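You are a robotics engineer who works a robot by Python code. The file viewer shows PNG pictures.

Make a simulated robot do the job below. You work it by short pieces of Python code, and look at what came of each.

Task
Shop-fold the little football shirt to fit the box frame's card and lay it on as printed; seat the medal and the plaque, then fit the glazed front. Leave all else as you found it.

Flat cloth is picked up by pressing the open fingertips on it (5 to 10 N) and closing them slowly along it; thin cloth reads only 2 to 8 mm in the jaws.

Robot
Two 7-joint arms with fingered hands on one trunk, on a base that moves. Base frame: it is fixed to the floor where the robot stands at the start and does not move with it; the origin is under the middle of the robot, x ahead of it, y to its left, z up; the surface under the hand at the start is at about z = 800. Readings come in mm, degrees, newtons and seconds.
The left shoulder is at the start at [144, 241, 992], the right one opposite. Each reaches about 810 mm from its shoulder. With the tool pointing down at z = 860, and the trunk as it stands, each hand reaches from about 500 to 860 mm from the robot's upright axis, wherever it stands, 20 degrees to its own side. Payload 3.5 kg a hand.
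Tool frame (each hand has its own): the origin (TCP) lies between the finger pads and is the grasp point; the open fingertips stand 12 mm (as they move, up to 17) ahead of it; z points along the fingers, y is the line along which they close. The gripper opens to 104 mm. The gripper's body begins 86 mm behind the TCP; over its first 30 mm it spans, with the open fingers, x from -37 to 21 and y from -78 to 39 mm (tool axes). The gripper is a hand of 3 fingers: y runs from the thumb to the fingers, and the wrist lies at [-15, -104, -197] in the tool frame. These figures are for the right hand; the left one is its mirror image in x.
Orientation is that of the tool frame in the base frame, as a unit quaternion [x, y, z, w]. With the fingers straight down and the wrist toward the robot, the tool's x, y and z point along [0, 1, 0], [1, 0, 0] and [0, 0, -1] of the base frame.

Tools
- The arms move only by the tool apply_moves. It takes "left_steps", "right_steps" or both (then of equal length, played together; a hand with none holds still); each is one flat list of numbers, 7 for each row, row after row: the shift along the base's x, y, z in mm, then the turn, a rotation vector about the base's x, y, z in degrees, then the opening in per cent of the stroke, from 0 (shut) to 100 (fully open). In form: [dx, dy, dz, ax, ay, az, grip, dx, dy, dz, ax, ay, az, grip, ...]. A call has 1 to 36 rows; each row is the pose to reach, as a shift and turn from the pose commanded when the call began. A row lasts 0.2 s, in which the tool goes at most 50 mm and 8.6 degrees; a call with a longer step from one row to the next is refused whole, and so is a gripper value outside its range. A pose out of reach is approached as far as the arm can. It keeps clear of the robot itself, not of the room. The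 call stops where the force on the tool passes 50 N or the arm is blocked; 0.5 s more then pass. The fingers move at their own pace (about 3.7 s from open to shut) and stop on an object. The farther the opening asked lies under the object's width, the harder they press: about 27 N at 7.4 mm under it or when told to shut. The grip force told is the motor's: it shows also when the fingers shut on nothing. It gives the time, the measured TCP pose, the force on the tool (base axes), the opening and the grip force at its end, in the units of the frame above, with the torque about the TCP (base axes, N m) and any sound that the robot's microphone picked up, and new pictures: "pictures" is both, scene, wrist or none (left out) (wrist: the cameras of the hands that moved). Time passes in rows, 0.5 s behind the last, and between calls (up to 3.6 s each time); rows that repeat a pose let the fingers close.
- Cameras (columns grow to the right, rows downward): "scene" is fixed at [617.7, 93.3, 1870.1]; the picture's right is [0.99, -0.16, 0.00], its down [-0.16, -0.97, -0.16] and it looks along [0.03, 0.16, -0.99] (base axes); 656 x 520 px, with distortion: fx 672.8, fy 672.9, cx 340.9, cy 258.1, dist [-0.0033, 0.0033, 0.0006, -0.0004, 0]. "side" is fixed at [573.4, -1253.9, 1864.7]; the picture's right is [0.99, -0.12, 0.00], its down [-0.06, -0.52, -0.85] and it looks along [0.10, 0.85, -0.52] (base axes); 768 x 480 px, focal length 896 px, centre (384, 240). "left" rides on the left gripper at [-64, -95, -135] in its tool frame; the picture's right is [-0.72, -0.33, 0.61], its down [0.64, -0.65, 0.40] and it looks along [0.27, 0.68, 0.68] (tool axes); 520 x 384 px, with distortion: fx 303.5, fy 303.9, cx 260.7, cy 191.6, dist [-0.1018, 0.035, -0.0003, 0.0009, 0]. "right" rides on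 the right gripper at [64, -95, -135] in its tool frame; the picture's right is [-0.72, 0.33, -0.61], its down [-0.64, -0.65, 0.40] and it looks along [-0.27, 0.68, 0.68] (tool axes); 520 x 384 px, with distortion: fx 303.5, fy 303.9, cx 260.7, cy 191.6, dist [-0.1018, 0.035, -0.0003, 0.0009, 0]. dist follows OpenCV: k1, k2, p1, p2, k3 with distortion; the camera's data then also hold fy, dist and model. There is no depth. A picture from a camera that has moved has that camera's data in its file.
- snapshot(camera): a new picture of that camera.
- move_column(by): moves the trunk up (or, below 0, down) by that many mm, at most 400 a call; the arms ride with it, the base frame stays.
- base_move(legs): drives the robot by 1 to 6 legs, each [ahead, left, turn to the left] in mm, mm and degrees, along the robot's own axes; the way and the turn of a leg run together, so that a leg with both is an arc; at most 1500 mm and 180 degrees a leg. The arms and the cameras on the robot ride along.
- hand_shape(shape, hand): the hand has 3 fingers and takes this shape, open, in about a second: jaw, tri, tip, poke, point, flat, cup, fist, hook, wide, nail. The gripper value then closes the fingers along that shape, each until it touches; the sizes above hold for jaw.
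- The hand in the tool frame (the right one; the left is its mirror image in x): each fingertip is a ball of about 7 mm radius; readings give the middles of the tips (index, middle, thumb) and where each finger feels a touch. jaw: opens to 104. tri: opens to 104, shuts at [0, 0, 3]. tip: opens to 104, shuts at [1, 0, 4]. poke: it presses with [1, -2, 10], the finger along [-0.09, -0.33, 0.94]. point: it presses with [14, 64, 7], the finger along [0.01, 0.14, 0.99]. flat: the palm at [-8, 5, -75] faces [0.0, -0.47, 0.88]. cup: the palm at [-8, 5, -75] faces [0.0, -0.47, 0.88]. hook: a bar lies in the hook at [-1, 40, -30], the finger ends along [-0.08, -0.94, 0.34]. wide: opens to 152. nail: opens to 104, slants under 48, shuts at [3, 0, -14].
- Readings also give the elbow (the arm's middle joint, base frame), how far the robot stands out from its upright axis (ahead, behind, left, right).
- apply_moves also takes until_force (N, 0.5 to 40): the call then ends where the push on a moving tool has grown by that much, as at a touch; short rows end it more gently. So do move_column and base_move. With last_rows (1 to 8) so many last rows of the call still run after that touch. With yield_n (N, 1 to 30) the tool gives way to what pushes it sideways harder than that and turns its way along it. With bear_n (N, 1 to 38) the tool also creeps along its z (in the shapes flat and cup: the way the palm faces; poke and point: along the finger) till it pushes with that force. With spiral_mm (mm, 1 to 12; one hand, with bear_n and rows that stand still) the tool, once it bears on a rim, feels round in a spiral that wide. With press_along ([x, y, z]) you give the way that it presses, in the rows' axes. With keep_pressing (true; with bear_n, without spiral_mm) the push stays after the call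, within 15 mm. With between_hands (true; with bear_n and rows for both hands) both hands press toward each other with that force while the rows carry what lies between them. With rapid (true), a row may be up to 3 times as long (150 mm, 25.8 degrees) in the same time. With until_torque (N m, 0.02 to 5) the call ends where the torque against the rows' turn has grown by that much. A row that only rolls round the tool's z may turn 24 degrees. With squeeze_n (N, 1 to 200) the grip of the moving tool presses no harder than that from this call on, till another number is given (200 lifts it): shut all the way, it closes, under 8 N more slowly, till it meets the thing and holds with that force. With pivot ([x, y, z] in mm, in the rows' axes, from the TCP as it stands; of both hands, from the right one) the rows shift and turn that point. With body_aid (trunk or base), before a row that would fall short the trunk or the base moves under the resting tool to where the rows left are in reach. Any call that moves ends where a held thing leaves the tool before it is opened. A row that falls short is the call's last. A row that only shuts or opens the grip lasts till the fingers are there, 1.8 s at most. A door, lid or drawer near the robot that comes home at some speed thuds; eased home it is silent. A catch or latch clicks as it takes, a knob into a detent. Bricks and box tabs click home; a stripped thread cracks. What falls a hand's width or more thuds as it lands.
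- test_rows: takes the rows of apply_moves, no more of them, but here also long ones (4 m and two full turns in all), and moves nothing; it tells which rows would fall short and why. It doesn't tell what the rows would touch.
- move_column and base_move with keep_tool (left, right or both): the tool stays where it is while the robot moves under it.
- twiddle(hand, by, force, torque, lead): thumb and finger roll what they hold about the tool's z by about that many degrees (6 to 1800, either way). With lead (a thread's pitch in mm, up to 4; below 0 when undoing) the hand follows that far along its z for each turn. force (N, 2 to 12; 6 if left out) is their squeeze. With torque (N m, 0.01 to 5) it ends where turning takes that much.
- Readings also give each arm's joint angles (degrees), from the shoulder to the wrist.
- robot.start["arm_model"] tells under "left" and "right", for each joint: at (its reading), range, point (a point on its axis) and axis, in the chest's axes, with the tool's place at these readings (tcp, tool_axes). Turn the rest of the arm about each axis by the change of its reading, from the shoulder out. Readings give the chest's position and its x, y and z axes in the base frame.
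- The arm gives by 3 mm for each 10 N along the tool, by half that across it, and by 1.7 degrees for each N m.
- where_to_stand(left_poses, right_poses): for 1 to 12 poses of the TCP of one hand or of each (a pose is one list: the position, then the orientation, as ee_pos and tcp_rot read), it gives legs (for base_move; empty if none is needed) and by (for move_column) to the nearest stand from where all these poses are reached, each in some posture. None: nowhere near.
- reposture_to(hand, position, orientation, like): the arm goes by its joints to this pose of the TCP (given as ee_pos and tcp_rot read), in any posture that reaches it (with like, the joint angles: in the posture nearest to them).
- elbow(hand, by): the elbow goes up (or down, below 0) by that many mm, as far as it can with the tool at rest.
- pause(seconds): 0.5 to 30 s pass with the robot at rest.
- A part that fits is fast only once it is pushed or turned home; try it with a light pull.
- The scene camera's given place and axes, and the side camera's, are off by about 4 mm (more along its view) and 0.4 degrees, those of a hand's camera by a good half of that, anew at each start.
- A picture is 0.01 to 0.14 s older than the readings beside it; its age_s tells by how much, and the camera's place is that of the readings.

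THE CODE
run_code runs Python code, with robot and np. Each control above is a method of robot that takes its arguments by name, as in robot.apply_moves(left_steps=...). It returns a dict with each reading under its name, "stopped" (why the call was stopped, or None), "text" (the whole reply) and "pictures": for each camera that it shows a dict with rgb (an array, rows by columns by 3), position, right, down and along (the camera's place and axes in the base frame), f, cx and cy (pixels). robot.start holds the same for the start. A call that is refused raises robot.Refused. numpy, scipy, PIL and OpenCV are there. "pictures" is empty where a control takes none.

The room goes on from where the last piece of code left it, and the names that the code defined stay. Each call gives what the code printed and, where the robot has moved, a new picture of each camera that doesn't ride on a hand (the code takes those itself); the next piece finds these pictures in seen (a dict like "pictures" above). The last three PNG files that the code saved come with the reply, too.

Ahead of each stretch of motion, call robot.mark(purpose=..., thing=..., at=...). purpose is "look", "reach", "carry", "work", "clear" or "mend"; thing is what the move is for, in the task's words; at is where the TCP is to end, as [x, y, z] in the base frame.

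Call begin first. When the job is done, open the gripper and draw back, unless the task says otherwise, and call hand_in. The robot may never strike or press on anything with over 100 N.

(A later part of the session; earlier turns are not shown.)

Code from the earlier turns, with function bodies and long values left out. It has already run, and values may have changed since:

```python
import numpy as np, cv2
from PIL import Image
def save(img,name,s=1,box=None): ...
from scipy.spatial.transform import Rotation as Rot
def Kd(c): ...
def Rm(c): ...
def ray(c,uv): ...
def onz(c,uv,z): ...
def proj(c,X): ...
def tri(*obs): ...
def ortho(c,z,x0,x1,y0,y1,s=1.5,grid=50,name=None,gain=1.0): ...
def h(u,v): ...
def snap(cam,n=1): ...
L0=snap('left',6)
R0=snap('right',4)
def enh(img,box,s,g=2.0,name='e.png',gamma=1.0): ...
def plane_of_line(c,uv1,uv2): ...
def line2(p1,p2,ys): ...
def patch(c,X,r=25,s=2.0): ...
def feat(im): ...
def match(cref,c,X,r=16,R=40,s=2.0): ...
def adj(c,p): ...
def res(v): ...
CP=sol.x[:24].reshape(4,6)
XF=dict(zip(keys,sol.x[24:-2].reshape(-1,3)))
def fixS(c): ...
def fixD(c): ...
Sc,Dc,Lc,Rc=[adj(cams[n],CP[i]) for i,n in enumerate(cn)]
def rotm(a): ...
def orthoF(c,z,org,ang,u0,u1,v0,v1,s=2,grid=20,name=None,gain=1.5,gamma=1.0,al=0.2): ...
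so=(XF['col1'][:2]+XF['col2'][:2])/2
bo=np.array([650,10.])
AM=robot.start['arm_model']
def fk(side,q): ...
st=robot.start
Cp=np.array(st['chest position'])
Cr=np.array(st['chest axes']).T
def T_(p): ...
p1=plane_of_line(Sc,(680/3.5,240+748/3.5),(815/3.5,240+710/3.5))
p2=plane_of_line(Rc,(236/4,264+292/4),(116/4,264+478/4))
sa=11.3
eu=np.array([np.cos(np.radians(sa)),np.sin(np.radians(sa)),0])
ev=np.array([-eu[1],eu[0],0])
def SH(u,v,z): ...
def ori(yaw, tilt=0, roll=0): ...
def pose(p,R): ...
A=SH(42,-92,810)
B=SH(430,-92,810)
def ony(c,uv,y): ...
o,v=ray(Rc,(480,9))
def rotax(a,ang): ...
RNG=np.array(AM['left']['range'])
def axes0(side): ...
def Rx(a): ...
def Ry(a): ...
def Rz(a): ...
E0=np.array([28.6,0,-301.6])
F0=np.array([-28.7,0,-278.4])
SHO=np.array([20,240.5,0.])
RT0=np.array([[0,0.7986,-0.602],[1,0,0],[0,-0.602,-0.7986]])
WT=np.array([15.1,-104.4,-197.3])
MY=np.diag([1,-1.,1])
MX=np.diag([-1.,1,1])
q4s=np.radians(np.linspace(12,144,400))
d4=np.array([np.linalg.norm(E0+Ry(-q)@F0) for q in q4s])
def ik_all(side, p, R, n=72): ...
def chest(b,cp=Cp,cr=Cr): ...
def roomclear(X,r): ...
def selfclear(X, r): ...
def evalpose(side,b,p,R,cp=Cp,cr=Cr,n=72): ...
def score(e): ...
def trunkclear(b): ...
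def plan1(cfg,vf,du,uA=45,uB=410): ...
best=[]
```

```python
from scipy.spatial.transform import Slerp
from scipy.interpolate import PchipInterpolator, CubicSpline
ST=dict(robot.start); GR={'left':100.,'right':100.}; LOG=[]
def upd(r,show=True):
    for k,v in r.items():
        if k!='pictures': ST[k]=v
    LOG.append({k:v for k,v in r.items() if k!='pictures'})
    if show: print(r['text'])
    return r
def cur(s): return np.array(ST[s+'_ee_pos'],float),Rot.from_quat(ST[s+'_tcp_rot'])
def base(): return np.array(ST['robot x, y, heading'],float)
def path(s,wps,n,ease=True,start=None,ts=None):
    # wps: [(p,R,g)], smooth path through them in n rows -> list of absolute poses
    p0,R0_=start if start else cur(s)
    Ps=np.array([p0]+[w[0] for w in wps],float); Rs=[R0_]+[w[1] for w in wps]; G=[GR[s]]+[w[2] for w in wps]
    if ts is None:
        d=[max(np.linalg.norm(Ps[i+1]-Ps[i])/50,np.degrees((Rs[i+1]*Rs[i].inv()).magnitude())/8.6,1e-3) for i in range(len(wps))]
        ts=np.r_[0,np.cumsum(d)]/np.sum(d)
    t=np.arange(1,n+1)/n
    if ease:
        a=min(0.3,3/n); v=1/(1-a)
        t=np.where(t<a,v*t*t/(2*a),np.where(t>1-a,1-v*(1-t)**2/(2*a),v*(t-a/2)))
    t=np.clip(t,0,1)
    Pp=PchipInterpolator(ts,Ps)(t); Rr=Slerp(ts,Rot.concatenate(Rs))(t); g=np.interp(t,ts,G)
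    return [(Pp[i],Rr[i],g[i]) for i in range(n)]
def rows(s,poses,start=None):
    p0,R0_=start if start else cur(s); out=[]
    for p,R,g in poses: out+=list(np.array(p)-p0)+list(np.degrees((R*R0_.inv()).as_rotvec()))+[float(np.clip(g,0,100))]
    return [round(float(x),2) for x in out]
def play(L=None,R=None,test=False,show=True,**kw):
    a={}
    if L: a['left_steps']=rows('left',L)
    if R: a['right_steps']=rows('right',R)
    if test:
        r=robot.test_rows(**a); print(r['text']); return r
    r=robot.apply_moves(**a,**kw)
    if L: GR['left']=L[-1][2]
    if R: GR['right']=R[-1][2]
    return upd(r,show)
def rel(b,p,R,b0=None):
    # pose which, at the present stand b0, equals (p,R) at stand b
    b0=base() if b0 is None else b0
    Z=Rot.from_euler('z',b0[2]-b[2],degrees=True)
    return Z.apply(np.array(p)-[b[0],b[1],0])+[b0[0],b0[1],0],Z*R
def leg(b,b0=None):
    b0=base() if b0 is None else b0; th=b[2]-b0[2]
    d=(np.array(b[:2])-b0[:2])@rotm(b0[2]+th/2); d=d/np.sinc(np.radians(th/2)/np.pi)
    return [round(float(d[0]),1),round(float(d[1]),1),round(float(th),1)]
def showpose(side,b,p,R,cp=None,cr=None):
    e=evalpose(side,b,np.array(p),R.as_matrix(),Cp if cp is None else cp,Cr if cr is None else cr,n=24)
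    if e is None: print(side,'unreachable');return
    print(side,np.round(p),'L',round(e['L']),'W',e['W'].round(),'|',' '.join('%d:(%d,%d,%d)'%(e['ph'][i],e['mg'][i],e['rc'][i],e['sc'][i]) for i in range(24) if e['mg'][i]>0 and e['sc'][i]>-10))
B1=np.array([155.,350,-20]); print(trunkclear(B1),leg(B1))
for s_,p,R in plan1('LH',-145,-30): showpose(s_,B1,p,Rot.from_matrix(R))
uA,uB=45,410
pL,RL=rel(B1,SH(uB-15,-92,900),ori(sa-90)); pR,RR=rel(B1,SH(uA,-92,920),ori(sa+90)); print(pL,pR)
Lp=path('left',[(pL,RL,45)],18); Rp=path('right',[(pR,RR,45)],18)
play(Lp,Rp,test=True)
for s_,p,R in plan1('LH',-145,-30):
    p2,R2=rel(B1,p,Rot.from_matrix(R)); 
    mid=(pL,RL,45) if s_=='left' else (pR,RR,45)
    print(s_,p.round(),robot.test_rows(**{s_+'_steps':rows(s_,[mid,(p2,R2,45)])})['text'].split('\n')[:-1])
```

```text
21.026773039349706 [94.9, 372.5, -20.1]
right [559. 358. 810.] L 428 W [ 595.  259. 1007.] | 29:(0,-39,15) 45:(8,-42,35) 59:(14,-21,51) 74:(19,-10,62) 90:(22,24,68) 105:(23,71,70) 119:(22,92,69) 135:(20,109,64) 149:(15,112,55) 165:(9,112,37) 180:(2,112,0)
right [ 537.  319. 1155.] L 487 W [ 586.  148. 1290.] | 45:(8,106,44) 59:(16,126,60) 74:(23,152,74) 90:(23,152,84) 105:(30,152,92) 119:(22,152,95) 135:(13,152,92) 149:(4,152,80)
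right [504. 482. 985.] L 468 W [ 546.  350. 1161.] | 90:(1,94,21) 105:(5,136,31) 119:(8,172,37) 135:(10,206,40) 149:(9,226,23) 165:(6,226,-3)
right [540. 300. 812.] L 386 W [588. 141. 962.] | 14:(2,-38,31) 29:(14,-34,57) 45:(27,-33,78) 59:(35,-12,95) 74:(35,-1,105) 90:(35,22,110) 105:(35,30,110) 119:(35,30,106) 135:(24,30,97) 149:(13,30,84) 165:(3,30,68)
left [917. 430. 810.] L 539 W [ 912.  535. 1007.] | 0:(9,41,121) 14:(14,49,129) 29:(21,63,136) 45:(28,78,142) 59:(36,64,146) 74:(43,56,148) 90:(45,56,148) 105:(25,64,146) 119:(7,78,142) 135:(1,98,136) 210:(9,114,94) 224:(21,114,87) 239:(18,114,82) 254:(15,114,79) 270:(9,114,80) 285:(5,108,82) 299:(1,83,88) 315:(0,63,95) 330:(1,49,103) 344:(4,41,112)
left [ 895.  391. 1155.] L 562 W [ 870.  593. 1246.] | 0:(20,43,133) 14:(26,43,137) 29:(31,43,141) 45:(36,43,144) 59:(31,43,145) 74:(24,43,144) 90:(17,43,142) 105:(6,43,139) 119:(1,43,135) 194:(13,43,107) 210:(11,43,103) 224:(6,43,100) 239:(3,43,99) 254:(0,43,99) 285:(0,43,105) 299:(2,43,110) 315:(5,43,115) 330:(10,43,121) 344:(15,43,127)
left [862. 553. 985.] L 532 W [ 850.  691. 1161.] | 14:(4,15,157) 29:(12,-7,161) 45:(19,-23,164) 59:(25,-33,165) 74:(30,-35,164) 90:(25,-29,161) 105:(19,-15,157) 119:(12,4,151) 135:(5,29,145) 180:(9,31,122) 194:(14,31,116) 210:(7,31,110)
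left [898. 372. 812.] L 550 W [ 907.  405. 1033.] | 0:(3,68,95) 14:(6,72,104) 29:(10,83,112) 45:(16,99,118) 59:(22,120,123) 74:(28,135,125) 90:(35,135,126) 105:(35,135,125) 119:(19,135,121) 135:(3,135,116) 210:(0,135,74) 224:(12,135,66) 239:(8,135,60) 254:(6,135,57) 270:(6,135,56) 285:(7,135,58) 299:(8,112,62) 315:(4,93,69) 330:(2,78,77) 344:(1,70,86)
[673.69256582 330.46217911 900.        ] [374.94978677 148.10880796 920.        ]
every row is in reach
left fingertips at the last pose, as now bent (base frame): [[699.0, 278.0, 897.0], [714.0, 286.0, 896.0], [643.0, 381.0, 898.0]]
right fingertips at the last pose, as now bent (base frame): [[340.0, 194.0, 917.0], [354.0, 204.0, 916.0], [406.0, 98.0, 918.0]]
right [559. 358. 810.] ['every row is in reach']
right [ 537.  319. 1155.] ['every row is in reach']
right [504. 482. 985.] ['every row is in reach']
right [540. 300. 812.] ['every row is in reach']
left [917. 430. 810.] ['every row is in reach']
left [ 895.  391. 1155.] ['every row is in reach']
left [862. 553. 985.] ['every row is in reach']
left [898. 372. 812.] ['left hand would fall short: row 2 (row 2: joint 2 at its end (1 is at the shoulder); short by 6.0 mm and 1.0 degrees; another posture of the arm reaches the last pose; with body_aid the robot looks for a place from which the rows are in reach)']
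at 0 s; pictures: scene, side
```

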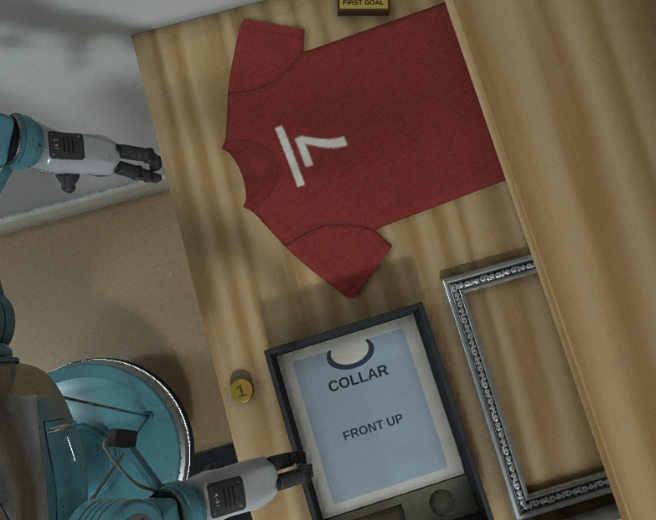

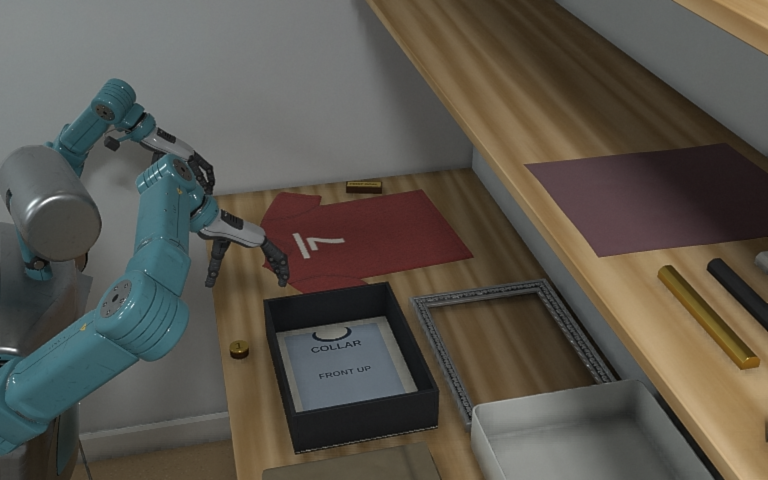

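```python
robot.mark(purpose='reach',thing='football shirt',at=[float(x) for x in SH(uA,-92,812).round()])
r=play(Lp,Rp,pictures='wrist')
for s_ in ('left','right'): save(r['pictures'][s_]['rgb'],s_+'.png',1.6)
```

```text
time_s: 4.2
left_ee_pos: [673.8, 330.5, 900.0]
left_tcp_rot: [0.963, 0.271, 0.001, 0.003]
left_force: [-0.9, -0.2, -0.1]
left_wrist_torque: [0.02, -0.12, 0.06]
left_gripper_width: 46.5
left_grasp_force: 0.1
left_shape: jaw
left_fingertips: [[-6.1, 30.2, 4.7], [10.9, 30.2, 4.3], [0.2, -30.9, 2.8]]
left_joint angles: [-54.2, 131.1, 83.5, 59.2, 124.1, -74.6, -49.9]
left_elbow: [357.0, 449.0, 1047.0]
right_ee_pos: [374.8, 148.2, 919.8]
right_tcp_rot: [-0.272, 0.962, 0.001, 0.0]
right_force: [0.0, 0.0, -0.1]
right_wrist_torque: [0.02, -0.03, 0.01]
right_gripper_width: 46.5
right_grasp_force: 0.2
right_shape: jaw
right_fingertips: [[5.4, 29.9, 4.6], [-11.4, 30.2, 3.9], [-0.1, -30.9, 3.1]]
right_joint angles: [117.2, -2.3, -73.3, 91.5, 113.4, -72.5, -25.9]
right_elbow: [441.0, -201.0, 1036.0]
left joints allow a turn about the tool's z of: [20.0, -130.0]
right joints allow a turn about the tool's z of: [130.0, -60.0]
trunk travel left (down, up): [-93.0, 661.0]
robot x, y, heading: [-2.0, 1.3, 0.1]
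stands out: [720.0, 240.0, 510.0, 300.0]
chest position: [125.3, -0.0, 999.1]
chest axes: [[0.9374, 0.0, -0.3483], [0.0, 1.0, 0.0], [0.3483, 0.0, 0.9374]]
at 4 s; pictures: scene, side, left.png, right.png
```

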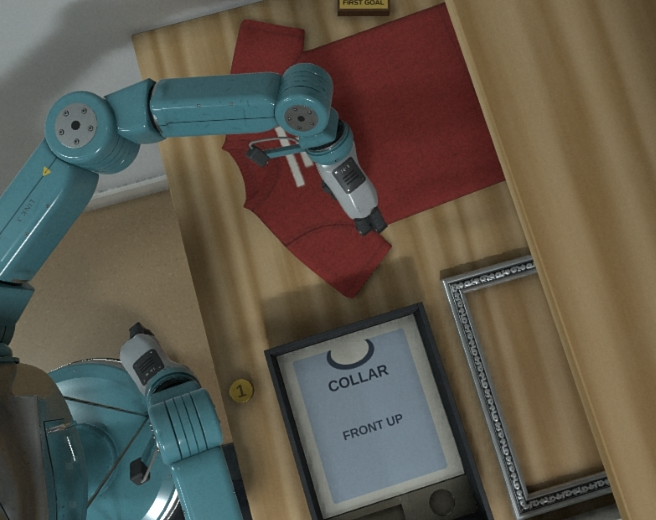

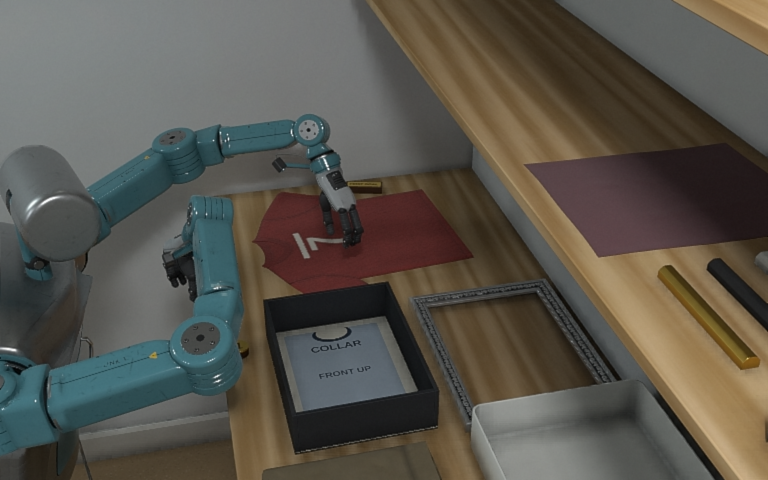

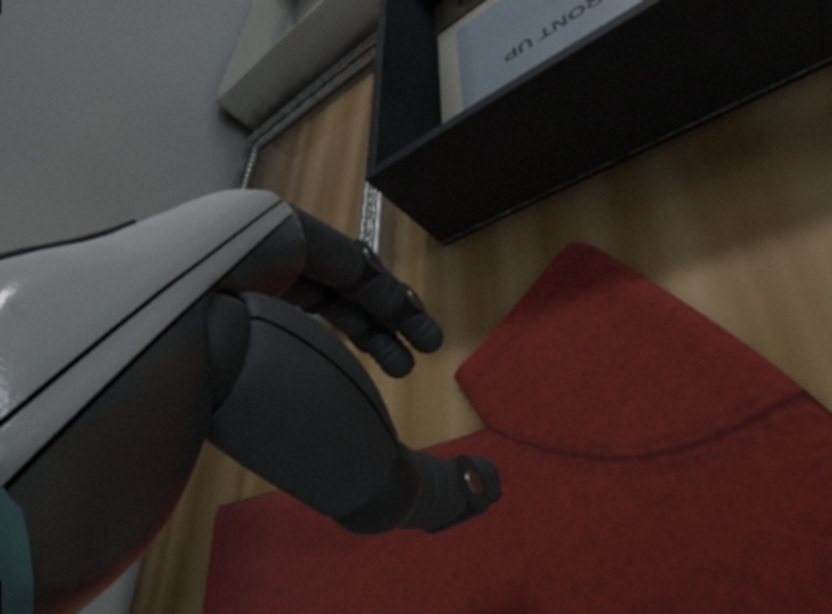

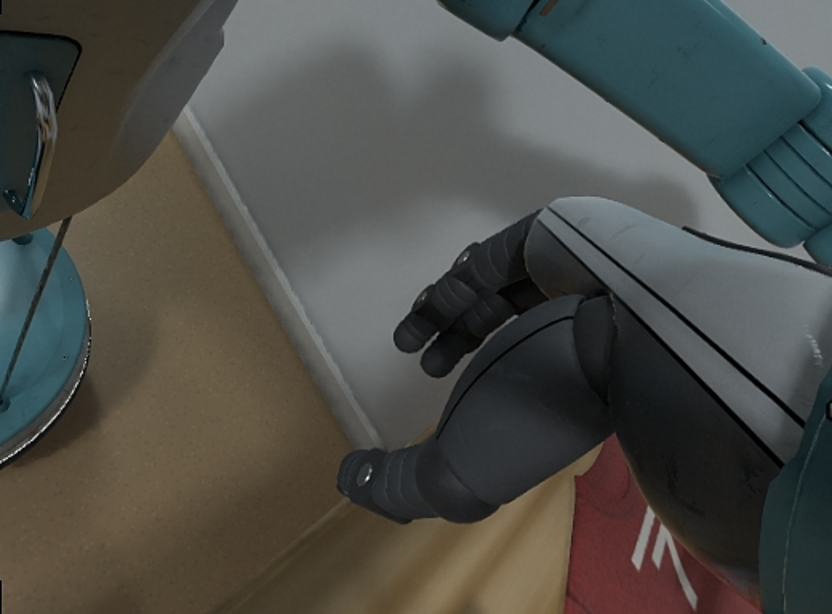

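```python
def chestnow(): return np.array(ST['chest position'],float),np.array(ST['chest axes'],float).T
def fkw(side,q):
    c,Rc_=chestnow(); p,R,pts=fk(side,q); return c+Rc_@p,Rc_@R,pts@Rc_.T+c
def iksol(side,p,R,phs,branch=0):
    c,Rc_=chestnow(); ph,El,W,out,L=ik_all(side,Rc_.T@(np.array(p)-c),Rc_.T@R.as_matrix(),72)
    i=int(round(phs/5))%72; return [o[0][i].round(1) for o in out if o[1][i]>0]
print(iksol('left',pL,RL,60))
q0=np.array(ST['left_joint angles']); qT=iksol('left',pL,RL,60)[0]
def simj(side,qa,qb,n=10):
    pa=fkw(side,qa)[0];pb=fkw(side,qb)[0]
    for t in np.linspace(0,1,n+1):
        p,R,pts=fkw(side,qa+(qb-qa)*t); d=pb-pa; s_=np.clip((p-pa)@d/(d@d),0,1)
        cam=p+R@np.array([-64 if side=='left' else 64,-95,-135])
        print(round(t,1),p.round(),'dev',round(np.linalg.norm(p-pa-s_*d)),'el',pts[3].round(),'wr',pts[5].round(),'clr',roomclear(np.array([p,pts[3],pts[5],cam]),0).round())
for qm in ([-54,90,85,115,124,-90,-40],):
    qm=np.array(qm,float); simj('left',q0,qm,4); print(); simj('left',qm,qT)
```

```text
[array([110.6,  47. , -65.7,  59. , 104.1, -85.1, -45.1]), array([110.6,  47. , -65.7,  59. , -75.9,  85.1, 134.9])]
0.0 [674. 331. 900.] dev 0 el [ 357.  449. 1047.] wr [ 631.  429. 1097.] clr [101. 250. 269. 236.]
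0.2 [609. 346. 885.] dev 9 el [ 317.  485. 1037.] wr [ 591.  446. 1084.] clr [ 86. 219. 285. 229.]
0.5 [538. 357. 871.] dev 12 el [ 273.  513. 1025.] wr [ 543.  456. 1071.] clr [ 72. 186. 272. 222.]
0.8 [464. 363. 858.] dev 9 el [ 224.  532. 1012.] wr [ 489.  458. 1058.] clr [ 59. 160. 259. 215.]
1.0 [387. 363. 845.] dev 0 el [172. 542. 997.] wr [ 432.  451. 1046.] clr [ 47. 144. 247. 211.]

0.0 [387. 363. 845.] dev 0 el [172. 542. 997.] wr [ 432.  451. 1046.] clr [ 47. 144. 247. 211.]
0.1 [402. 398. 845.] dev 37 el [153. 543. 986.] wr [ 423.  497. 1045.] clr [ 46. 141. 220. 207.]
0.2 [415. 426. 838.] dev 67 el [142. 542. 965.] wr [ 414.  538. 1031.] clr [ 39. 140. 178. 193.]
0.3 [432. 441. 824.] dev 88 el [143. 539. 938.] wr [ 413.  568. 1008.] clr [ 25. 144. 149. 171.]
0.4 [456. 442. 807.] dev 99 el [158. 532. 911.] wr [425. 582. 979.] clr [  8. 152. 136. 145.]
0.5 [488. 429. 794.] dev 103 el [187. 523. 891.] wr [453. 580. 955.] clr [  0. 165. 142. 125.]
0.6 [527. 405. 789.] dev 99 el [225. 511. 882.] wr [493. 563. 945.] clr [  0. 169. 146. 116.]
0.7 [567. 376. 796.] dev 88 el [269. 496. 889.] wr [539. 534. 953.] clr [  0. 138. 154. 122.]
0.8 [607. 349. 817.] dev 71 el [312. 480. 912.] wr [582. 497. 982.] clr [ 18. 130. 183. 145.]
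0.9 [643. 332. 851.] dev 43 el [347. 462. 952.] wr [ 615.  460. 1032.] clr [ 52. 156. 233. 184.]
1.0 [674. 330. 901.] dev 0 el [ 369.  443. 1005.] wr [ 632.  427. 1098.] clr [102. 206. 268. 237.]
at 4 s; pictures: none, as the robot has not moved
```

```python
from scipy.optimize import minimize
def cost(x):
    qm=np.r_[x[0],84,x[1:]]; J=0
    for qa,qb in ((q0,qm),(qm,qT)):
        Ps=[];
        for t in np.linspace(0,1,9):
            p,R,pts=fkw('left',qa+(qb-qa)*t); Ps.append(p)
            J+=20*max(0,900-p[2])+20*np.maximum(0,130-roomclear(np.array([pts[3],pts[5]]),0)).sum()
        Ps=np.array(Ps); J+=np.linalg.norm(np.diff(Ps,axis=0),axis=1).sum()
        d=Ps[-1]-Ps[0]; s_=np.clip((Ps-Ps[0])@d/(d@d),0,1); dev=np.linalg.norm(Ps-Ps[0]-s_[:,None]*d,axis=1).max()
        J+=10*max(0,dev-130)+10*max(0,min(Ps[0,2],Ps[-1,2])-Ps[:,2].min()-25)
        J+=0.7*np.abs(qb-qa).sum()
    J+=50*np.maximum(0,12-np.minimum(qm-RNG[:,0],RNG[:,1]-qm)).sum()
    return J
o=minimize(cost,[-50,100,110,120,-80,-40],method='Nelder-Mead',options=dict(maxfev=700))
qm=np.r_[o.x[0],84,o.x[1:]].round(1); print(qm,o.fun); simj('left',q0,qm,4); print(); simj('left',qm,qT)
```

```text
[  39.2   84.    27.3  121.   118.5  -74.6 -123.8] 1084.3957883348883
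0.0 [674. 331. 900.] dev 0 el [ 357.  449. 1047.] wr [ 631.  429. 1097.] clr [101. 250. 269. 236.]
0.2 [632. 394. 988.] dev 74 el [ 284.  490. 1091.] wr [ 546.  459. 1185.] clr [189. 210. 251. 283.]
0.5 [ 579.  424. 1032.] dev 100 el [ 211.  521. 1085.] wr [ 457.  479. 1212.] clr [233. 170. 243. 228.]
0.8 [ 537.  402. 1047.] dev 75 el [ 169.  539. 1039.] wr [ 390.  474. 1199.] clr [248. 147. 239. 211.]
1.0 [ 504.  327. 1061.] dev 0 el [174. 542. 983.] wr [ 346.  436. 1177.] clr [255. 145. 271. 247.]

0.0 [ 504.  327. 1061.] dev 0 el [174. 542. 983.] wr [ 346.  436. 1177.] clr [255. 145. 271. 247.]
0.1 [ 526.  352. 1046.] dev 25 el [187. 539. 966.] wr [ 371.  464. 1163.] clr [247. 149. 247. 229.]
0.2 [ 548.  369. 1024.] dev 41 el [204. 535. 953.] wr [ 400.  485. 1146.] clr [225. 155. 230. 222.]
0.3 [ 570.  376. 1000.] dev 47 el [223. 529. 943.] wr [ 431.  498. 1127.] clr [201. 164. 221. 224.]
0.4 [590. 375. 976.] dev 46 el [245. 521. 937.] wr [ 465.  502. 1110.] clr [177. 175. 220. 211.]
0.5 [609. 367. 953.] dev 39 el [269. 511. 937.] wr [ 499.  499. 1095.] clr [154. 172. 228. 200.]
0.6 [626. 356. 932.] dev 28 el [292. 500. 941.] wr [ 532.  490. 1085.] clr [133. 164. 241. 196.]
0.7 [641. 344. 916.] dev 18 el [315. 487. 950.] wr [ 563.  476. 1079.] clr [117. 163. 259. 198.]
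0.8 [654. 334. 905.] dev 12 el [336. 474. 964.] wr [ 590.  459. 1079.] clr [106. 170. 279. 206.]
0.9 [665. 329. 899.] dev 8 el [354. 459. 983.] wr [ 614.  442. 1085.] clr [100. 185. 286. 219.]
1.0 [674. 330. 901.] dev 0 el [ 369.  443. 1005.] wr [ 632.  427. 1098.] clr [102. 206. 268. 237.]
at 4 s; pictures: none, as the robot has not moved
```

```python
pm,Rm_,_=fkw('left',qm)
robot.mark(purpose='mend',thing='left arm posture for the shirt',at=[float(x) for x in pL.round()])
def fl(a): return [round(float(x),5) for x in a]
r=upd(robot.reposture_to(hand='left',position=fl(pm),orientation=fl(Rot.from_matrix(Rm_).as_quat()),like=fl(qm)))
q=np.array(ST['left_joint angles'])
if np.abs(q-qm).max()<25:
    r=upd(robot.reposture_to(hand='left',position=fl(pL),orientation=fl(RL.as_quat()),like=fl(qT)))
```

```text
time_s: 8.1
left_ee_pos: [503.6, 327.1, 1061.4]
left_tcp_rot: [0.686, -0.352, 0.618, -0.154]
left_force: [-3.0, -1.4, -0.6]
left_wrist_torque: [0.08, -0.34, 0.26]
left_gripper_width: 46.5
left_grasp_force: 0.0
left_shape: jaw
left_fingertips: [[-6.1, 30.2, 4.7], [10.9, 30.2, 4.3], [0.2, -30.9, 2.8]]
left_joint angles: [64.1, 108.9, -13.9, 121.1, 139.2, -54.2, -141.4]
left_elbow: [102.1, 528.0, 1077.0]
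right_ee_pos: [375.0, 148.1, 919.8]
right_tcp_rot: [-0.271, 0.963, 0.001, -0.001]
right_force: [0.1, 0.2, -0.6]
right_wrist_torque: [0.02, 0.04, 0.03]
right_gripper_width: 46.9
right_grasp_force: 0.0
right_shape: jaw
right_fingertips: [[5.8, 30.6, 4.3], [-11.4, 30.2, 3.9], [-0.1, -30.9, 3.1]]
right_joint angles: [116.9, -2.3, -73.0, 91.5, 113.1, -72.8, -25.7]
right_elbow: [442.0, -201.0, 1034.0]
trunk travel left (down, up): [-93.0, 661.0]
robot x, y, heading: [-2.0, 1.3, 0.1]
stands out: [530.0, 240.0, 600.0, 300.0]
chest position: [125.5, -0.1, 998.9]
chest axes: [[0.9373, 0.0, -0.3486], [0.0, 1.0, 0.0001], [0.3486, -0.0001, 0.9373]]
at 8 s; pictures: scene, side
```

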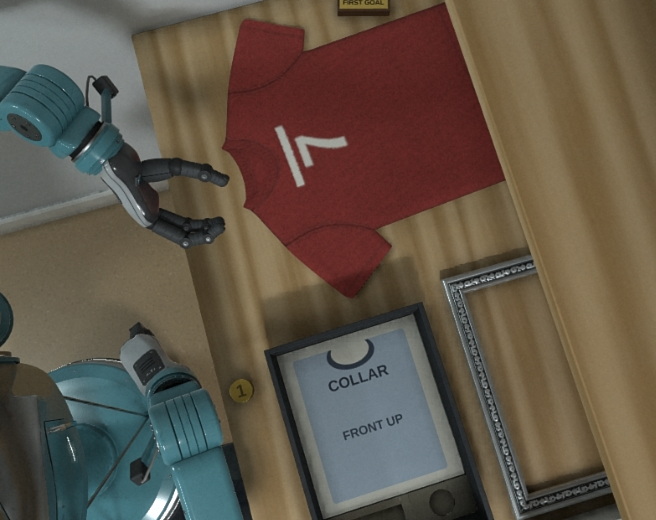

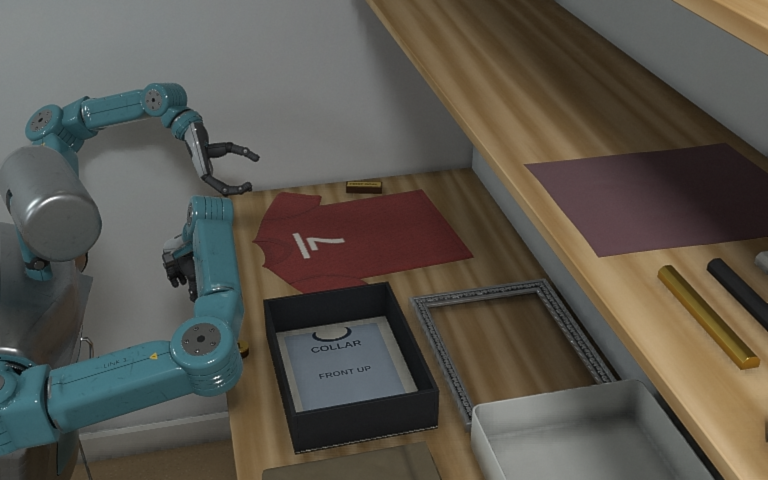

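```python
q=np.array(ST['left_joint angles'])
for ph in (40,60,100):
    qq=iksol('left',pL,RL,ph)[0]; print(ph,qq); simj('left',q,qq,6)
```

```text
40 [100.   41.4 -40.7  59.   86.9 -95.2 -44.1]
0.0 [ 504.  327. 1061.] dev 0 el [ 101.  528. 1077.] wr [ 346.  435. 1177.] clr [256. 149. 272. 247.]
0.2 [ 537.  378. 1052.] dev 53 el [ 138.  541. 1033.] wr [ 376.  481. 1168.] clr [253. 141. 231. 212.]
0.3 [ 573.  411. 1024.] dev 85 el [184. 541. 997.] wr [ 417.  512. 1149.] clr [225. 147. 205. 199.]
0.5 [608. 420. 987.] dev 92 el [235. 529. 972.] wr [ 468.  523. 1127.] clr [188. 166. 200. 209.]
0.7 [639. 406. 948.] dev 77 el [289. 505. 959.] wr [ 525.  513. 1109.] clr [149. 181. 218. 216.]
0.8 [662. 373. 918.] dev 44 el [339. 470. 959.] wr [ 582.  480. 1098.] clr [119. 164. 258. 220.]
1.0 [674. 330. 900.] dev 0 el [383. 426. 970.] wr [ 632.  428. 1097.] clr [101. 171. 269. 236.]
60 [110.6  47.1 -65.8  59.  104.1 -85.1 -45.1]
0.0 [ 504.  327. 1061.] dev 0 el [ 101.  528. 1077.] wr [ 346.  435. 1177.] clr [256. 149. 272. 247.]
0.2 [ 537.  377. 1044.] dev 50 el [ 134.  540. 1034.] wr [ 378.  485. 1159.] clr [245. 141. 227. 213.]
0.3 [ 571.  403. 1008.] dev 75 el [ 177.  541. 1001.] wr [ 423.  515. 1132.] clr [209. 145. 202. 204.]
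0.5 [605. 404. 967.] dev 74 el [227. 532. 981.] wr [ 477.  522. 1107.] clr [168. 161. 202. 209.]
0.7 [635. 386. 931.] dev 56 el [279. 511. 975.] wr [ 534.  507. 1090.] clr [132. 188. 224. 202.]
0.8 [658. 358. 907.] dev 28 el [327. 482. 983.] wr [ 588.  474. 1086.] clr [108. 191. 264. 212.]
1.0 [674. 331. 900.] dev 0 el [ 369.  444. 1004.] wr [ 632.  428. 1097.] clr [101. 206. 269. 236.]
100 [ 137.8   45.9 -121.2   59.   141.5  -68.1  -56.3]
0.0 [ 504.  327. 1061.] dev 0 el [ 101.  528. 1077.] wr [ 346.  435. 1177.] clr [256. 149. 272. 247.]
0.2 [ 538.  366. 1025.] dev 38 el [ 134.  541. 1028.] wr [ 388.  491. 1134.] clr [226. 140. 222. 219.]
0.3 [574. 367. 974.] dev 41 el [182. 541. 997.] wr [ 445.  511. 1086.] clr [175. 146. 209. 188.]
0.5 [607. 343. 927.] dev 30 el [236. 529. 988.] wr [ 508.  501. 1050.] clr [128. 165. 227. 161.]
0.7 [632. 316. 892.] dev 37 el [ 289.  507. 1001.] wr [ 564.  473. 1036.] clr [ 93. 194. 237. 160.]
0.8 [653. 309. 880.] dev 37 el [ 330.  476. 1035.] wr [ 607.  446. 1050.] clr [ 81. 229. 251. 186.]
1.0 [674. 330. 900.] dev 0 el [ 353.  440. 1083.] wr [ 632.  427. 1098.] clr [101. 268. 268. 236.]
at 8 s; pictures: none, as the robot has not moved
```

```python
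r=upd(robot.reposture_to(hand='left',position=fl(pL),orientation=fl(RL.as_quat()),like=fl(qT)))
```

```text
time_s: 10.7
left_ee_pos: [673.6, 330.6, 900.4]
left_tcp_rot: [0.963, 0.271, 0.001, -0.001]
left_force: [0.0, 0.4, 0.1]
left_wrist_torque: [-0.05, 0.0, -0.01]
left_gripper_width: 46.5
left_grasp_force: 0.1
left_shape: jaw
left_fingertips: [[-6.1, 30.2, 4.7], [10.9, 30.2, 4.3], [0.2, -30.9, 2.8]]
left_joint angles: [108.5, 46.4, -61.1, 59.2, 101.0, -86.9, -44.6]
left_elbow: [371.0, 442.0, 998.0]
right_ee_pos: [375.0, 148.2, 919.8]
right_tcp_rot: [-0.271, 0.962, 0.001, -0.001]
right_force: [-0.4, -0.1, 0.0]
right_wrist_torque: [0.02, -0.06, -0.02]
right_gripper_width: 46.9
right_grasp_force: 0.2
right_shape: jaw
right_fingertips: [[5.8, 30.6, 4.3], [-11.4, 30.2, 3.9], [-0.1, -30.9, 3.1]]
right_joint angles: [116.9, -2.3, -72.9, 91.5, 113.1, -72.8, -25.7]
right_elbow: [442.0, -201.0, 1034.0]
trunk travel left (down, up): [-93.0, 661.0]
robot x, y, heading: [-2.0, 1.3, 0.1]
stands out: [720.0, 240.0, 510.0, 300.0]
chest position: [125.6, -0.0, 998.8]
chest axes: [[0.9372, 0.0, -0.3488], [0.0, 1.0, 0.0], [0.3488, 0.0, 0.9372]]
at 11 s; pictures: scene, side
```

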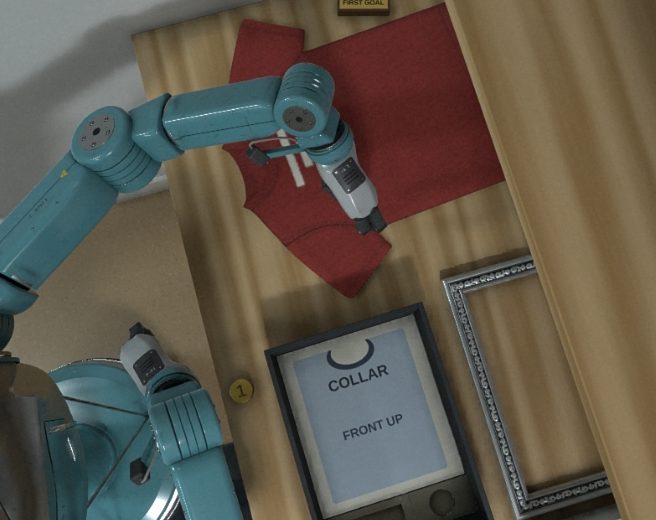

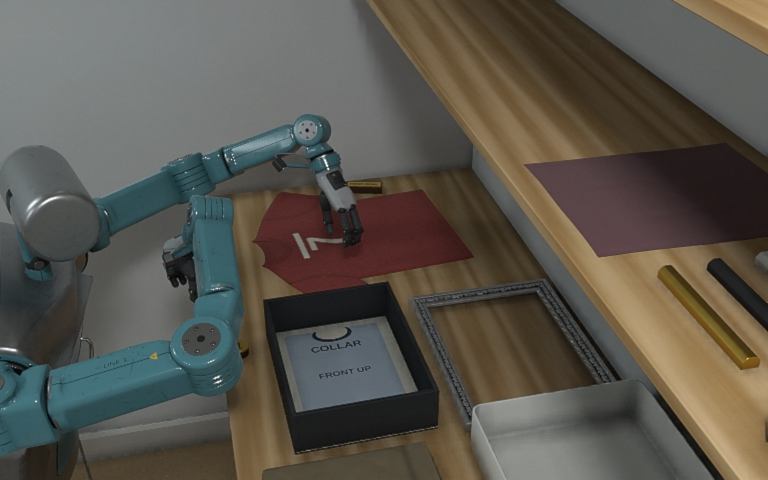

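```python
S1=fixS(snap('scene',4)); D1=fixD(snap('side',4)); L1=snap('left',4); ST1=dict(ST)
vf=-145;du=-30
def key(side,u,v,z,tilt): return (SH(u,v,z),ori(sa+(90 if side=='right' else -90),tilt),0)
KL=[key('left',uB,-92,810,0),key('left',uB+du/2,-105,980,20),key('left',uB+du,vf+19,1155,38),key('left',uB+du,vf+102,1070,14),key('left',uB+du,vf+185,985,-10),key('left',uB+du,vf+92,900,-15),key('left',uB+du,vf,812,-20)]
KR=[key('right',uA,-92,810,0),key('right',uA+du/2,-105,980,10),key('right',uA+du,vf+19,1155,20),key('right',uA+du,vf+102,1070,15),key('right',uA+du,vf+185,985,10),key('right',uA+du,vf+92,900,15),key('right',uA+du,vf,812,20)]
play([rel(B1,p,R)+(g,) for p,R,g in KL],[rel(B1,p,R)+(g,) for p,R,g in KR],test=True)
for p,R,g in KL: showpose('left',B1,p,R)
```

```text
every row is in reach
left fingertips at the last pose, as now bent (base frame): [[697.0, 251.0, 798.0], [712.0, 260.0, 798.0], [673.0, 303.0, 819.0]]
right fingertips at the last pose, as now bent (base frame): [[356.0, 110.0, 819.0], [371.0, 118.0, 819.0], [392.0, 63.0, 799.0]]
left [917. 430. 810.] L 539 W [ 912.  535. 1007.] | 0:(9,41,121) 14:(14,49,129) 29:(21,63,136) 45:(28,78,142) 59:(36,64,146) 74:(43,56,148) 90:(45,56,148) 105:(25,64,146) 119:(7,78,142) 135:(1,98,136) 210:(9,114,94) 224:(21,114,87) 239:(18,114,82) 254:(15,114,79) 270:(9,114,80) 285:(5,108,82) 299:(1,83,88) 315:(0,63,95) 330:(1,49,103) 344:(4,41,112)
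left [905. 414. 980.] L 536 W [ 888.  579. 1130.] | 0:(10,105,132) 14:(17,92,139) 29:(25,67,146) 45:(32,46,150) 59:(39,32,153) 74:(41,26,154) 90:(30,27,152) 105:(13,36,149) 119:(8,53,144) 135:(1,75,137) 194:(6,132,103) 210:(18,132,95) 224:(10,132,90) 239:(4,132,86) 344:(3,104,123)
left [ 895.  391. 1155.] L 562 W [ 870.  593. 1246.] | 0:(20,43,133) 14:(26,43,137) 29:(31,43,141) 45:(36,43,144) 59:(31,43,145) 74:(24,43,144) 90:(17,43,142) 105:(6,43,139) 119:(1,43,135) 194:(13,43,107) 210:(11,43,103) 224:(6,43,100) 239:(3,43,99) 254:(0,43,99) 285:(0,43,105) 299:(2,43,110) 315:(5,43,115) 330:(10,43,121) 344:(15,43,127)
left [ 878.  472. 1070.] L 557 W [ 864.  621. 1236.] | 0:(1,53,138) 14:(7,53,143) 29:(13,53,147) 45:(19,42,149) 59:(24,34,150) 74:(22,31,150) 90:(14,34,148) 105:(8,43,144) 119:(3,53,139) 180:(3,53,115) 194:(13,53,109) 210:(7,53,105) 224:(1,53,102)
left [862. 553. 985.] L 541 W [ 863.  624. 1197.] | 45:(6,22,155) 59:(13,11,156) 74:(19,8,156) 90:(18,11,153) 105:(13,22,149) 119:(7,39,144) 135:(0,62,137) 180:(2,92,113) 194:(14,92,106) 210:(15,92,101) 224:(9,92,97) 239:(1,92,95)
left [880. 462. 900.] L 528 W [ 885.  514. 1118.] | 29:(2,103,136) 45:(9,80,142) 59:(17,63,146) 74:(25,54,148) 90:(32,53,147) 105:(20,60,144) 119:(5,75,139) 210:(12,143,83) 224:(15,143,75) 239:(12,143,70) 254:(10,143,68) 270:(2,143,69)
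left [898. 372. 812.] L 550 W [ 907.  405. 1033.] | 0:(3,68,95) 14:(6,72,104) 29:(10,83,112) 45:(16,99,118) 59:(22,120,123) 74:(28,135,125) 90:(35,135,126) 105:(35,135,125) 119:(19,135,121) 135:(3,135,116) 210:(0,135,74) 224:(12,135,66) 239:(8,135,60) 254:(6,135,57) 270:(6,135,56) 285:(7,135,58) 299:(8,112,62) 315:(4,93,69) 330:(2,78,77) 344:(1,70,86)
at 11 s; pictures: scene, side
```

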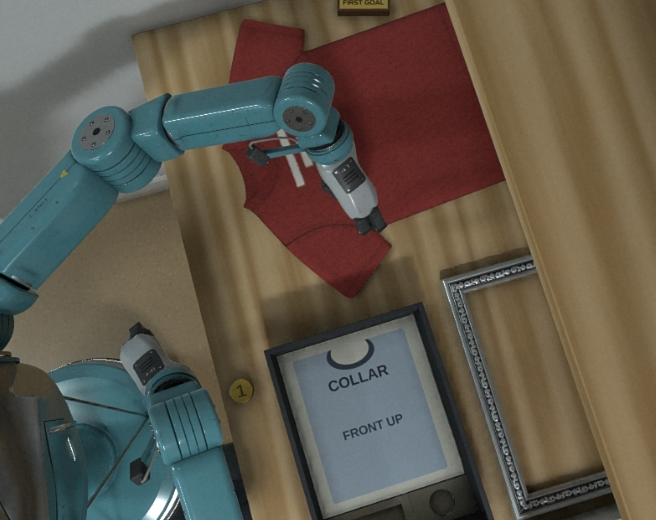

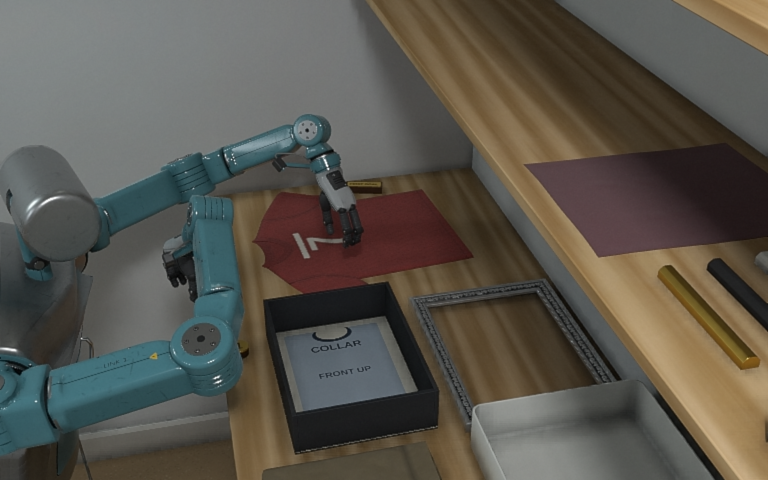

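```python
B1=np.array([156.,342,-20])
robot.mark(purpose='reach',thing='football shirt',at=fl(SH(uA,-92,920).round()))
r=upd(robot.base_move(legs=[leg(B1)]))
L2=snap('left',3);R2=snap('right',3)
save(L2['rgb'],'left.png',1.6);save(R2['rgb'],'right.png',1.6)
```

```text
time_s: 13.3
left_ee_pos: [903.9, 421.1, 900.1]
left_tcp_rot: [0.995, 0.1, 0.001, 0.0]
left_force: [-0.5, 0.0, 0.3]
left_wrist_torque: [0.03, -0.06, 0.04]
left_gripper_width: 46.5
left_grasp_force: 0.0
left_shape: jaw
left_fingertips: [[-6.1, 30.2, 4.7], [10.9, 30.2, 4.3], [0.2, -30.9, 2.8]]
left_joint angles: [108.4, 46.4, -61.0, 59.3, 101.0, -86.8, -44.7]
left_elbow: [657.0, 629.0, 998.0]
right_ee_pos: [561.0, 351.3, 919.7]
right_tcp_rot: [-0.101, 0.995, 0.001, -0.001]
right_force: [-0.1, -0.1, 0.9]
right_wrist_torque: [-0.02, -0.06, -0.01]
right_gripper_width: 46.9
right_grasp_force: 0.1
right_shape: jaw
right_fingertips: [[5.8, 30.6, 4.3], [-11.4, 30.2, 3.9], [-0.1, -30.9, 3.1]]
right_joint angles: [116.9, -2.3, -72.9, 91.5, 113.1, -72.8, -25.7]
right_elbow: [505.0, -0.0, 1034.0]
trunk travel left (down, up): [-93.0, 661.0]
robot x, y, heading: [156.6, 338.1, -19.8]
stands out: [720.0, 240.0, 510.0, 300.0]
chest position: [276.1, 296.7, 998.8]
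chest axes: [[0.8813, -0.3188, -0.3489], [0.3401, 0.9404, -0.0002], [0.3281, -0.1185, 0.9372]]
at 13 s; pictures: scene, side, left.png, right.png
```

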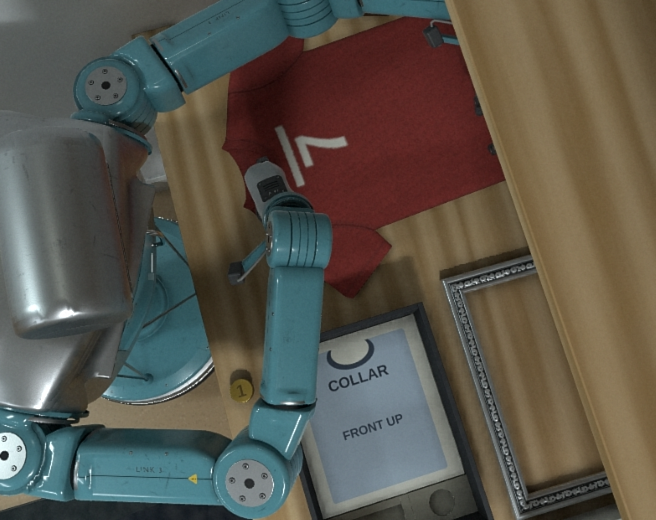

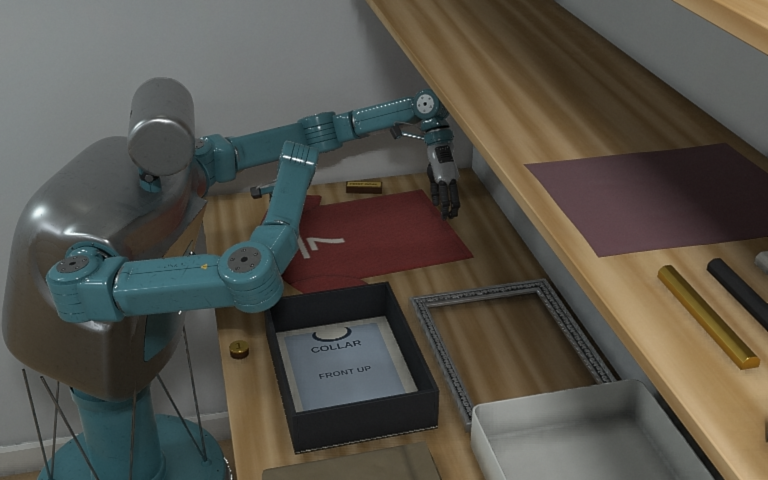

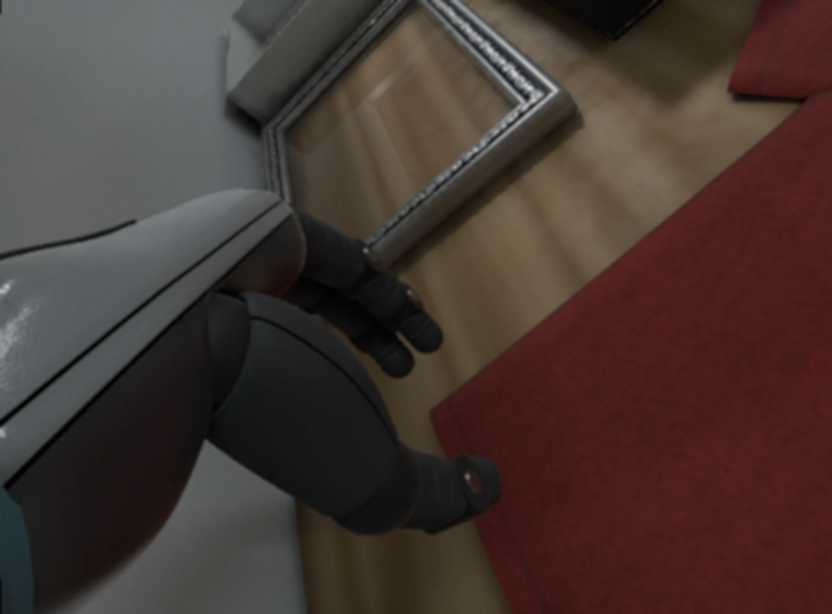

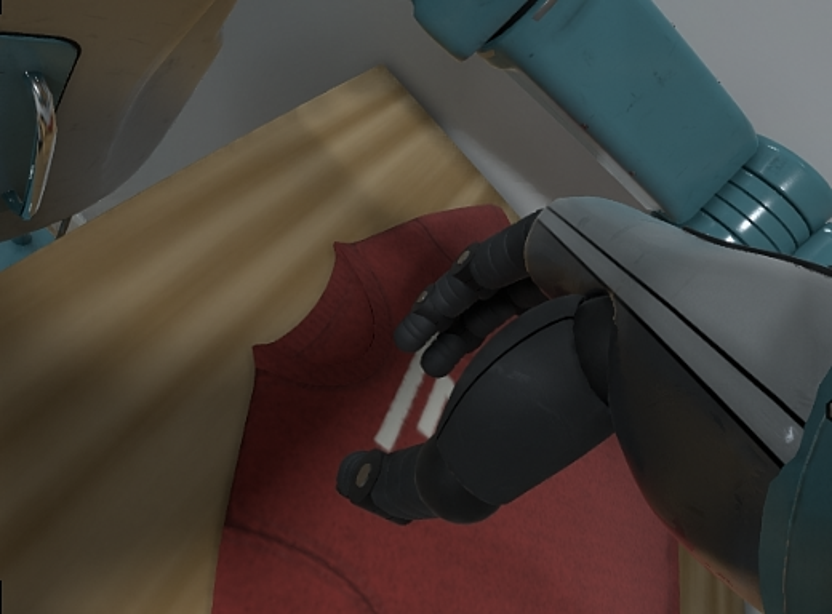

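```python
def toolcorr(c0,cp,side,st0):
    R=Rot.from_quat(st0[side+'_tcp_rot']); return R.inv().apply(cp[:3]),R.inv().apply(cp[3:])
HC={'left':toolcorr(L0,CP[2],'left',robot.start),'right':toolcorr(R0,CP[3],'right',robot.start)}
def fixH(c,side,st=None):
    R=Rot.from_quat((st or ST)[side+'_tcp_rot']); return adj(c,np.r_[R.apply(HC[side][0]),R.apply(HC[side][1])])
ST2=dict(ST)
def toSH(p): return ((np.array(p[:2])-so)@rotm(sa)).round(1)
for nm,c,side,uv in [('hem',L2,'left',(430/1.6,411/1.6)),('arm2',L2,'left',(803/1.6,99/1.6)),('slv2',L2,'left',(729/1.6,92/1.6)),('col2',R2,'right',(252/1.6,346/1.6)),('col1',R2,'right',(334/1.6,241/1.6)),('bar2',R2,'right',(382/1.6,446/1.6))]:
    print(nm,toSH(XF[nm]),'raw',toSH(onz(c,uv,800)),'fix',toSH(onz(fixH(c,side),uv,800)))
# fingertips in the pictures
def tips(side,st=None):
    st=st or ST; return Rot.from_quat(st[side+'_tcp_rot']).apply(np.array(st[side+'_fingertips']))+np.array(st[side+'_ee_pos'])
ims=[]
for c,side in((L2,'left'),(R2,'right')):
    im=np.array(Image.fromarray(np.clip(c['rgb']*2.2,0,255).astype(np.uint8)).resize((520*4,384*4),Image.BICUBIC))
    for cc,col in((c,(255,255,0)),(fixH(c,side),(0,255,255))):
        for t in tips(side):
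            uv=proj(cc,t)[0]; rr=7*303/np.linalg.norm(t-cc['position']); cv2.circle(im,(int((uv[0]+.5)*4),int((uv[1]+.5)*4)),int(rr*4),col,1)
    ims.append(im[700:1400,760:1340])
Image.fromarray(np.hstack(ims)).save('e1.png')
```

```text
hem [ 447.4 -164.8] raw [ 448.4 -165. ] fix [ 447.8 -163.9]
arm2 [ 188.3 -167.5] raw [ 184.3 -167.7] fix [ 187.7 -166.8]
slv2 [ 202.1 -202.2] raw [ 197.  -203.5] fix [ 200.2 -202.1]
col2 [ -0.2 -53.9] raw [  2.1 -50.7] fix [  2.9 -54.8]
col1 [ 0.2 53.9] raw [ 1.7 56.6] fix [ 2.3 52.8]
bar2 [ 98.8 -55.2] raw [103.4 -50.5] fix [104.5 -54.3]
at 13 s; pictures: e1.png
```

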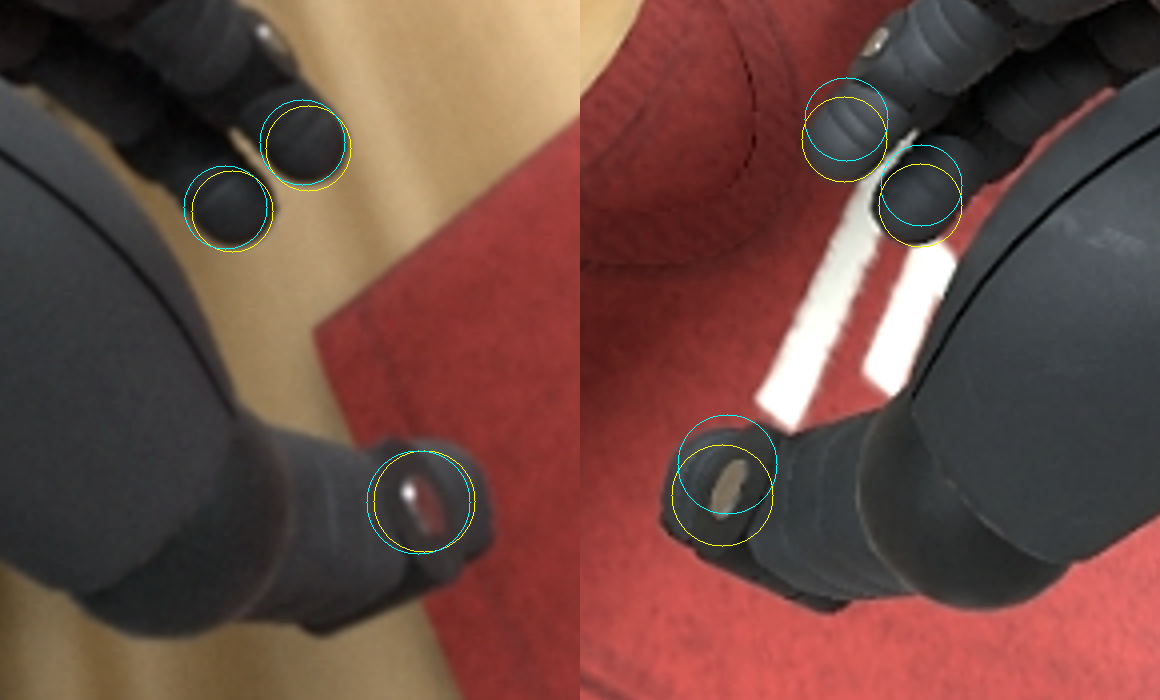

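```python
uA,uB=50,415
gL=(SH(uB,-92,820),ori(sa-90,1.3),45); gR=(SH(uA,-90,820),ori(sa+90,1.3),45)
robot.mark(purpose='reach',thing='football shirt',at=fl(SH(uA,-90,812).round()))
r=play(path('left',[gL],6),path('right',[gR],6),show=False)
print(ST['left_ee_pos'],ST['right_ee_pos'],ST['left_force'],ST['right_force'],r['stopped'])
def still(s,n,g=None):
    p,R=cur(s); return [(p,R,GR[s] if g is None else g)]*n
r=play(still('left',7),still('right',7),bear_n=7,pictures='wrist')
for s_ in ('left','right'): save(r['pictures'][s_]['rgb'],s_+'.png',1.6)
```

```text
[921.9, 430.6, 820.2] [564.3, 361.2, 819.6] [-0.3, -0.3, 0.3] [-0.1, -0.3, 1.2] None
time_s: 16.8
left_ee_pos: [922.4, 429.8, 813.3]
left_tcp_rot: [0.995, 0.1, 0.004, 0.009]
left_force: [-0.7, -0.2, 7.7]
left_mean force: [-0.54, 0.09, 4.05]
left_wrist_torque: [0.26, -0.01, 0.04]
left_gripper_width: 46.2
left_grasp_force: 0.0
left_shape: jaw
left_fingertips: [[-6.1, 30.2, 4.7], [12.2, 30.2, 3.5], [0.2, -30.9, 2.8]]
left_joint angles: [98.1, 46.2, -59.8, 55.3, 100.9, -78.9, -53.5]
left_elbow: [655.0, 629.0, 958.0]
right_ee_pos: [563.6, 361.5, 813.1]
right_tcp_rot: [-0.099, 0.995, 0.009, 0.002]
right_force: [0.9, 0.1, 6.9]
right_mean force: [0.1, -0.04, 2.48]
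right_wrist_torque: [-0.26, -0.02, 0.05]
right_gripper_width: 47.2
right_grasp_force: 0.1
right_shape: jaw
right_fingertips: [[5.8, 30.6, 4.3], [-11.2, 29.9, 2.9], [-0.1, -30.9, 3.1]]
right_joint angles: [108.2, -1.4, -85.0, 95.2, 105.3, -61.0, -28.7]
right_elbow: [507.0, -4.0, 984.0]
left joints allow a turn about the tool's z of: [20.0, -170.0]
right joints allow a turn about the tool's z of: [120.0, -60.0]
trunk travel left (down, up): [-93.0, 661.0]
robot x, y, heading: [156.9, 338.5, -19.8]
stands out: [740.0, 240.0, 520.0, 300.0]
chest position: [275.2, 297.0, 999.5]
chest axes: [[0.8818, -0.319, -0.3473], [0.3403, 0.9403, 0.0004], [0.3264, -0.1186, 0.9378]]
at 17 s; pictures: scene, side, left.png, right.png
```

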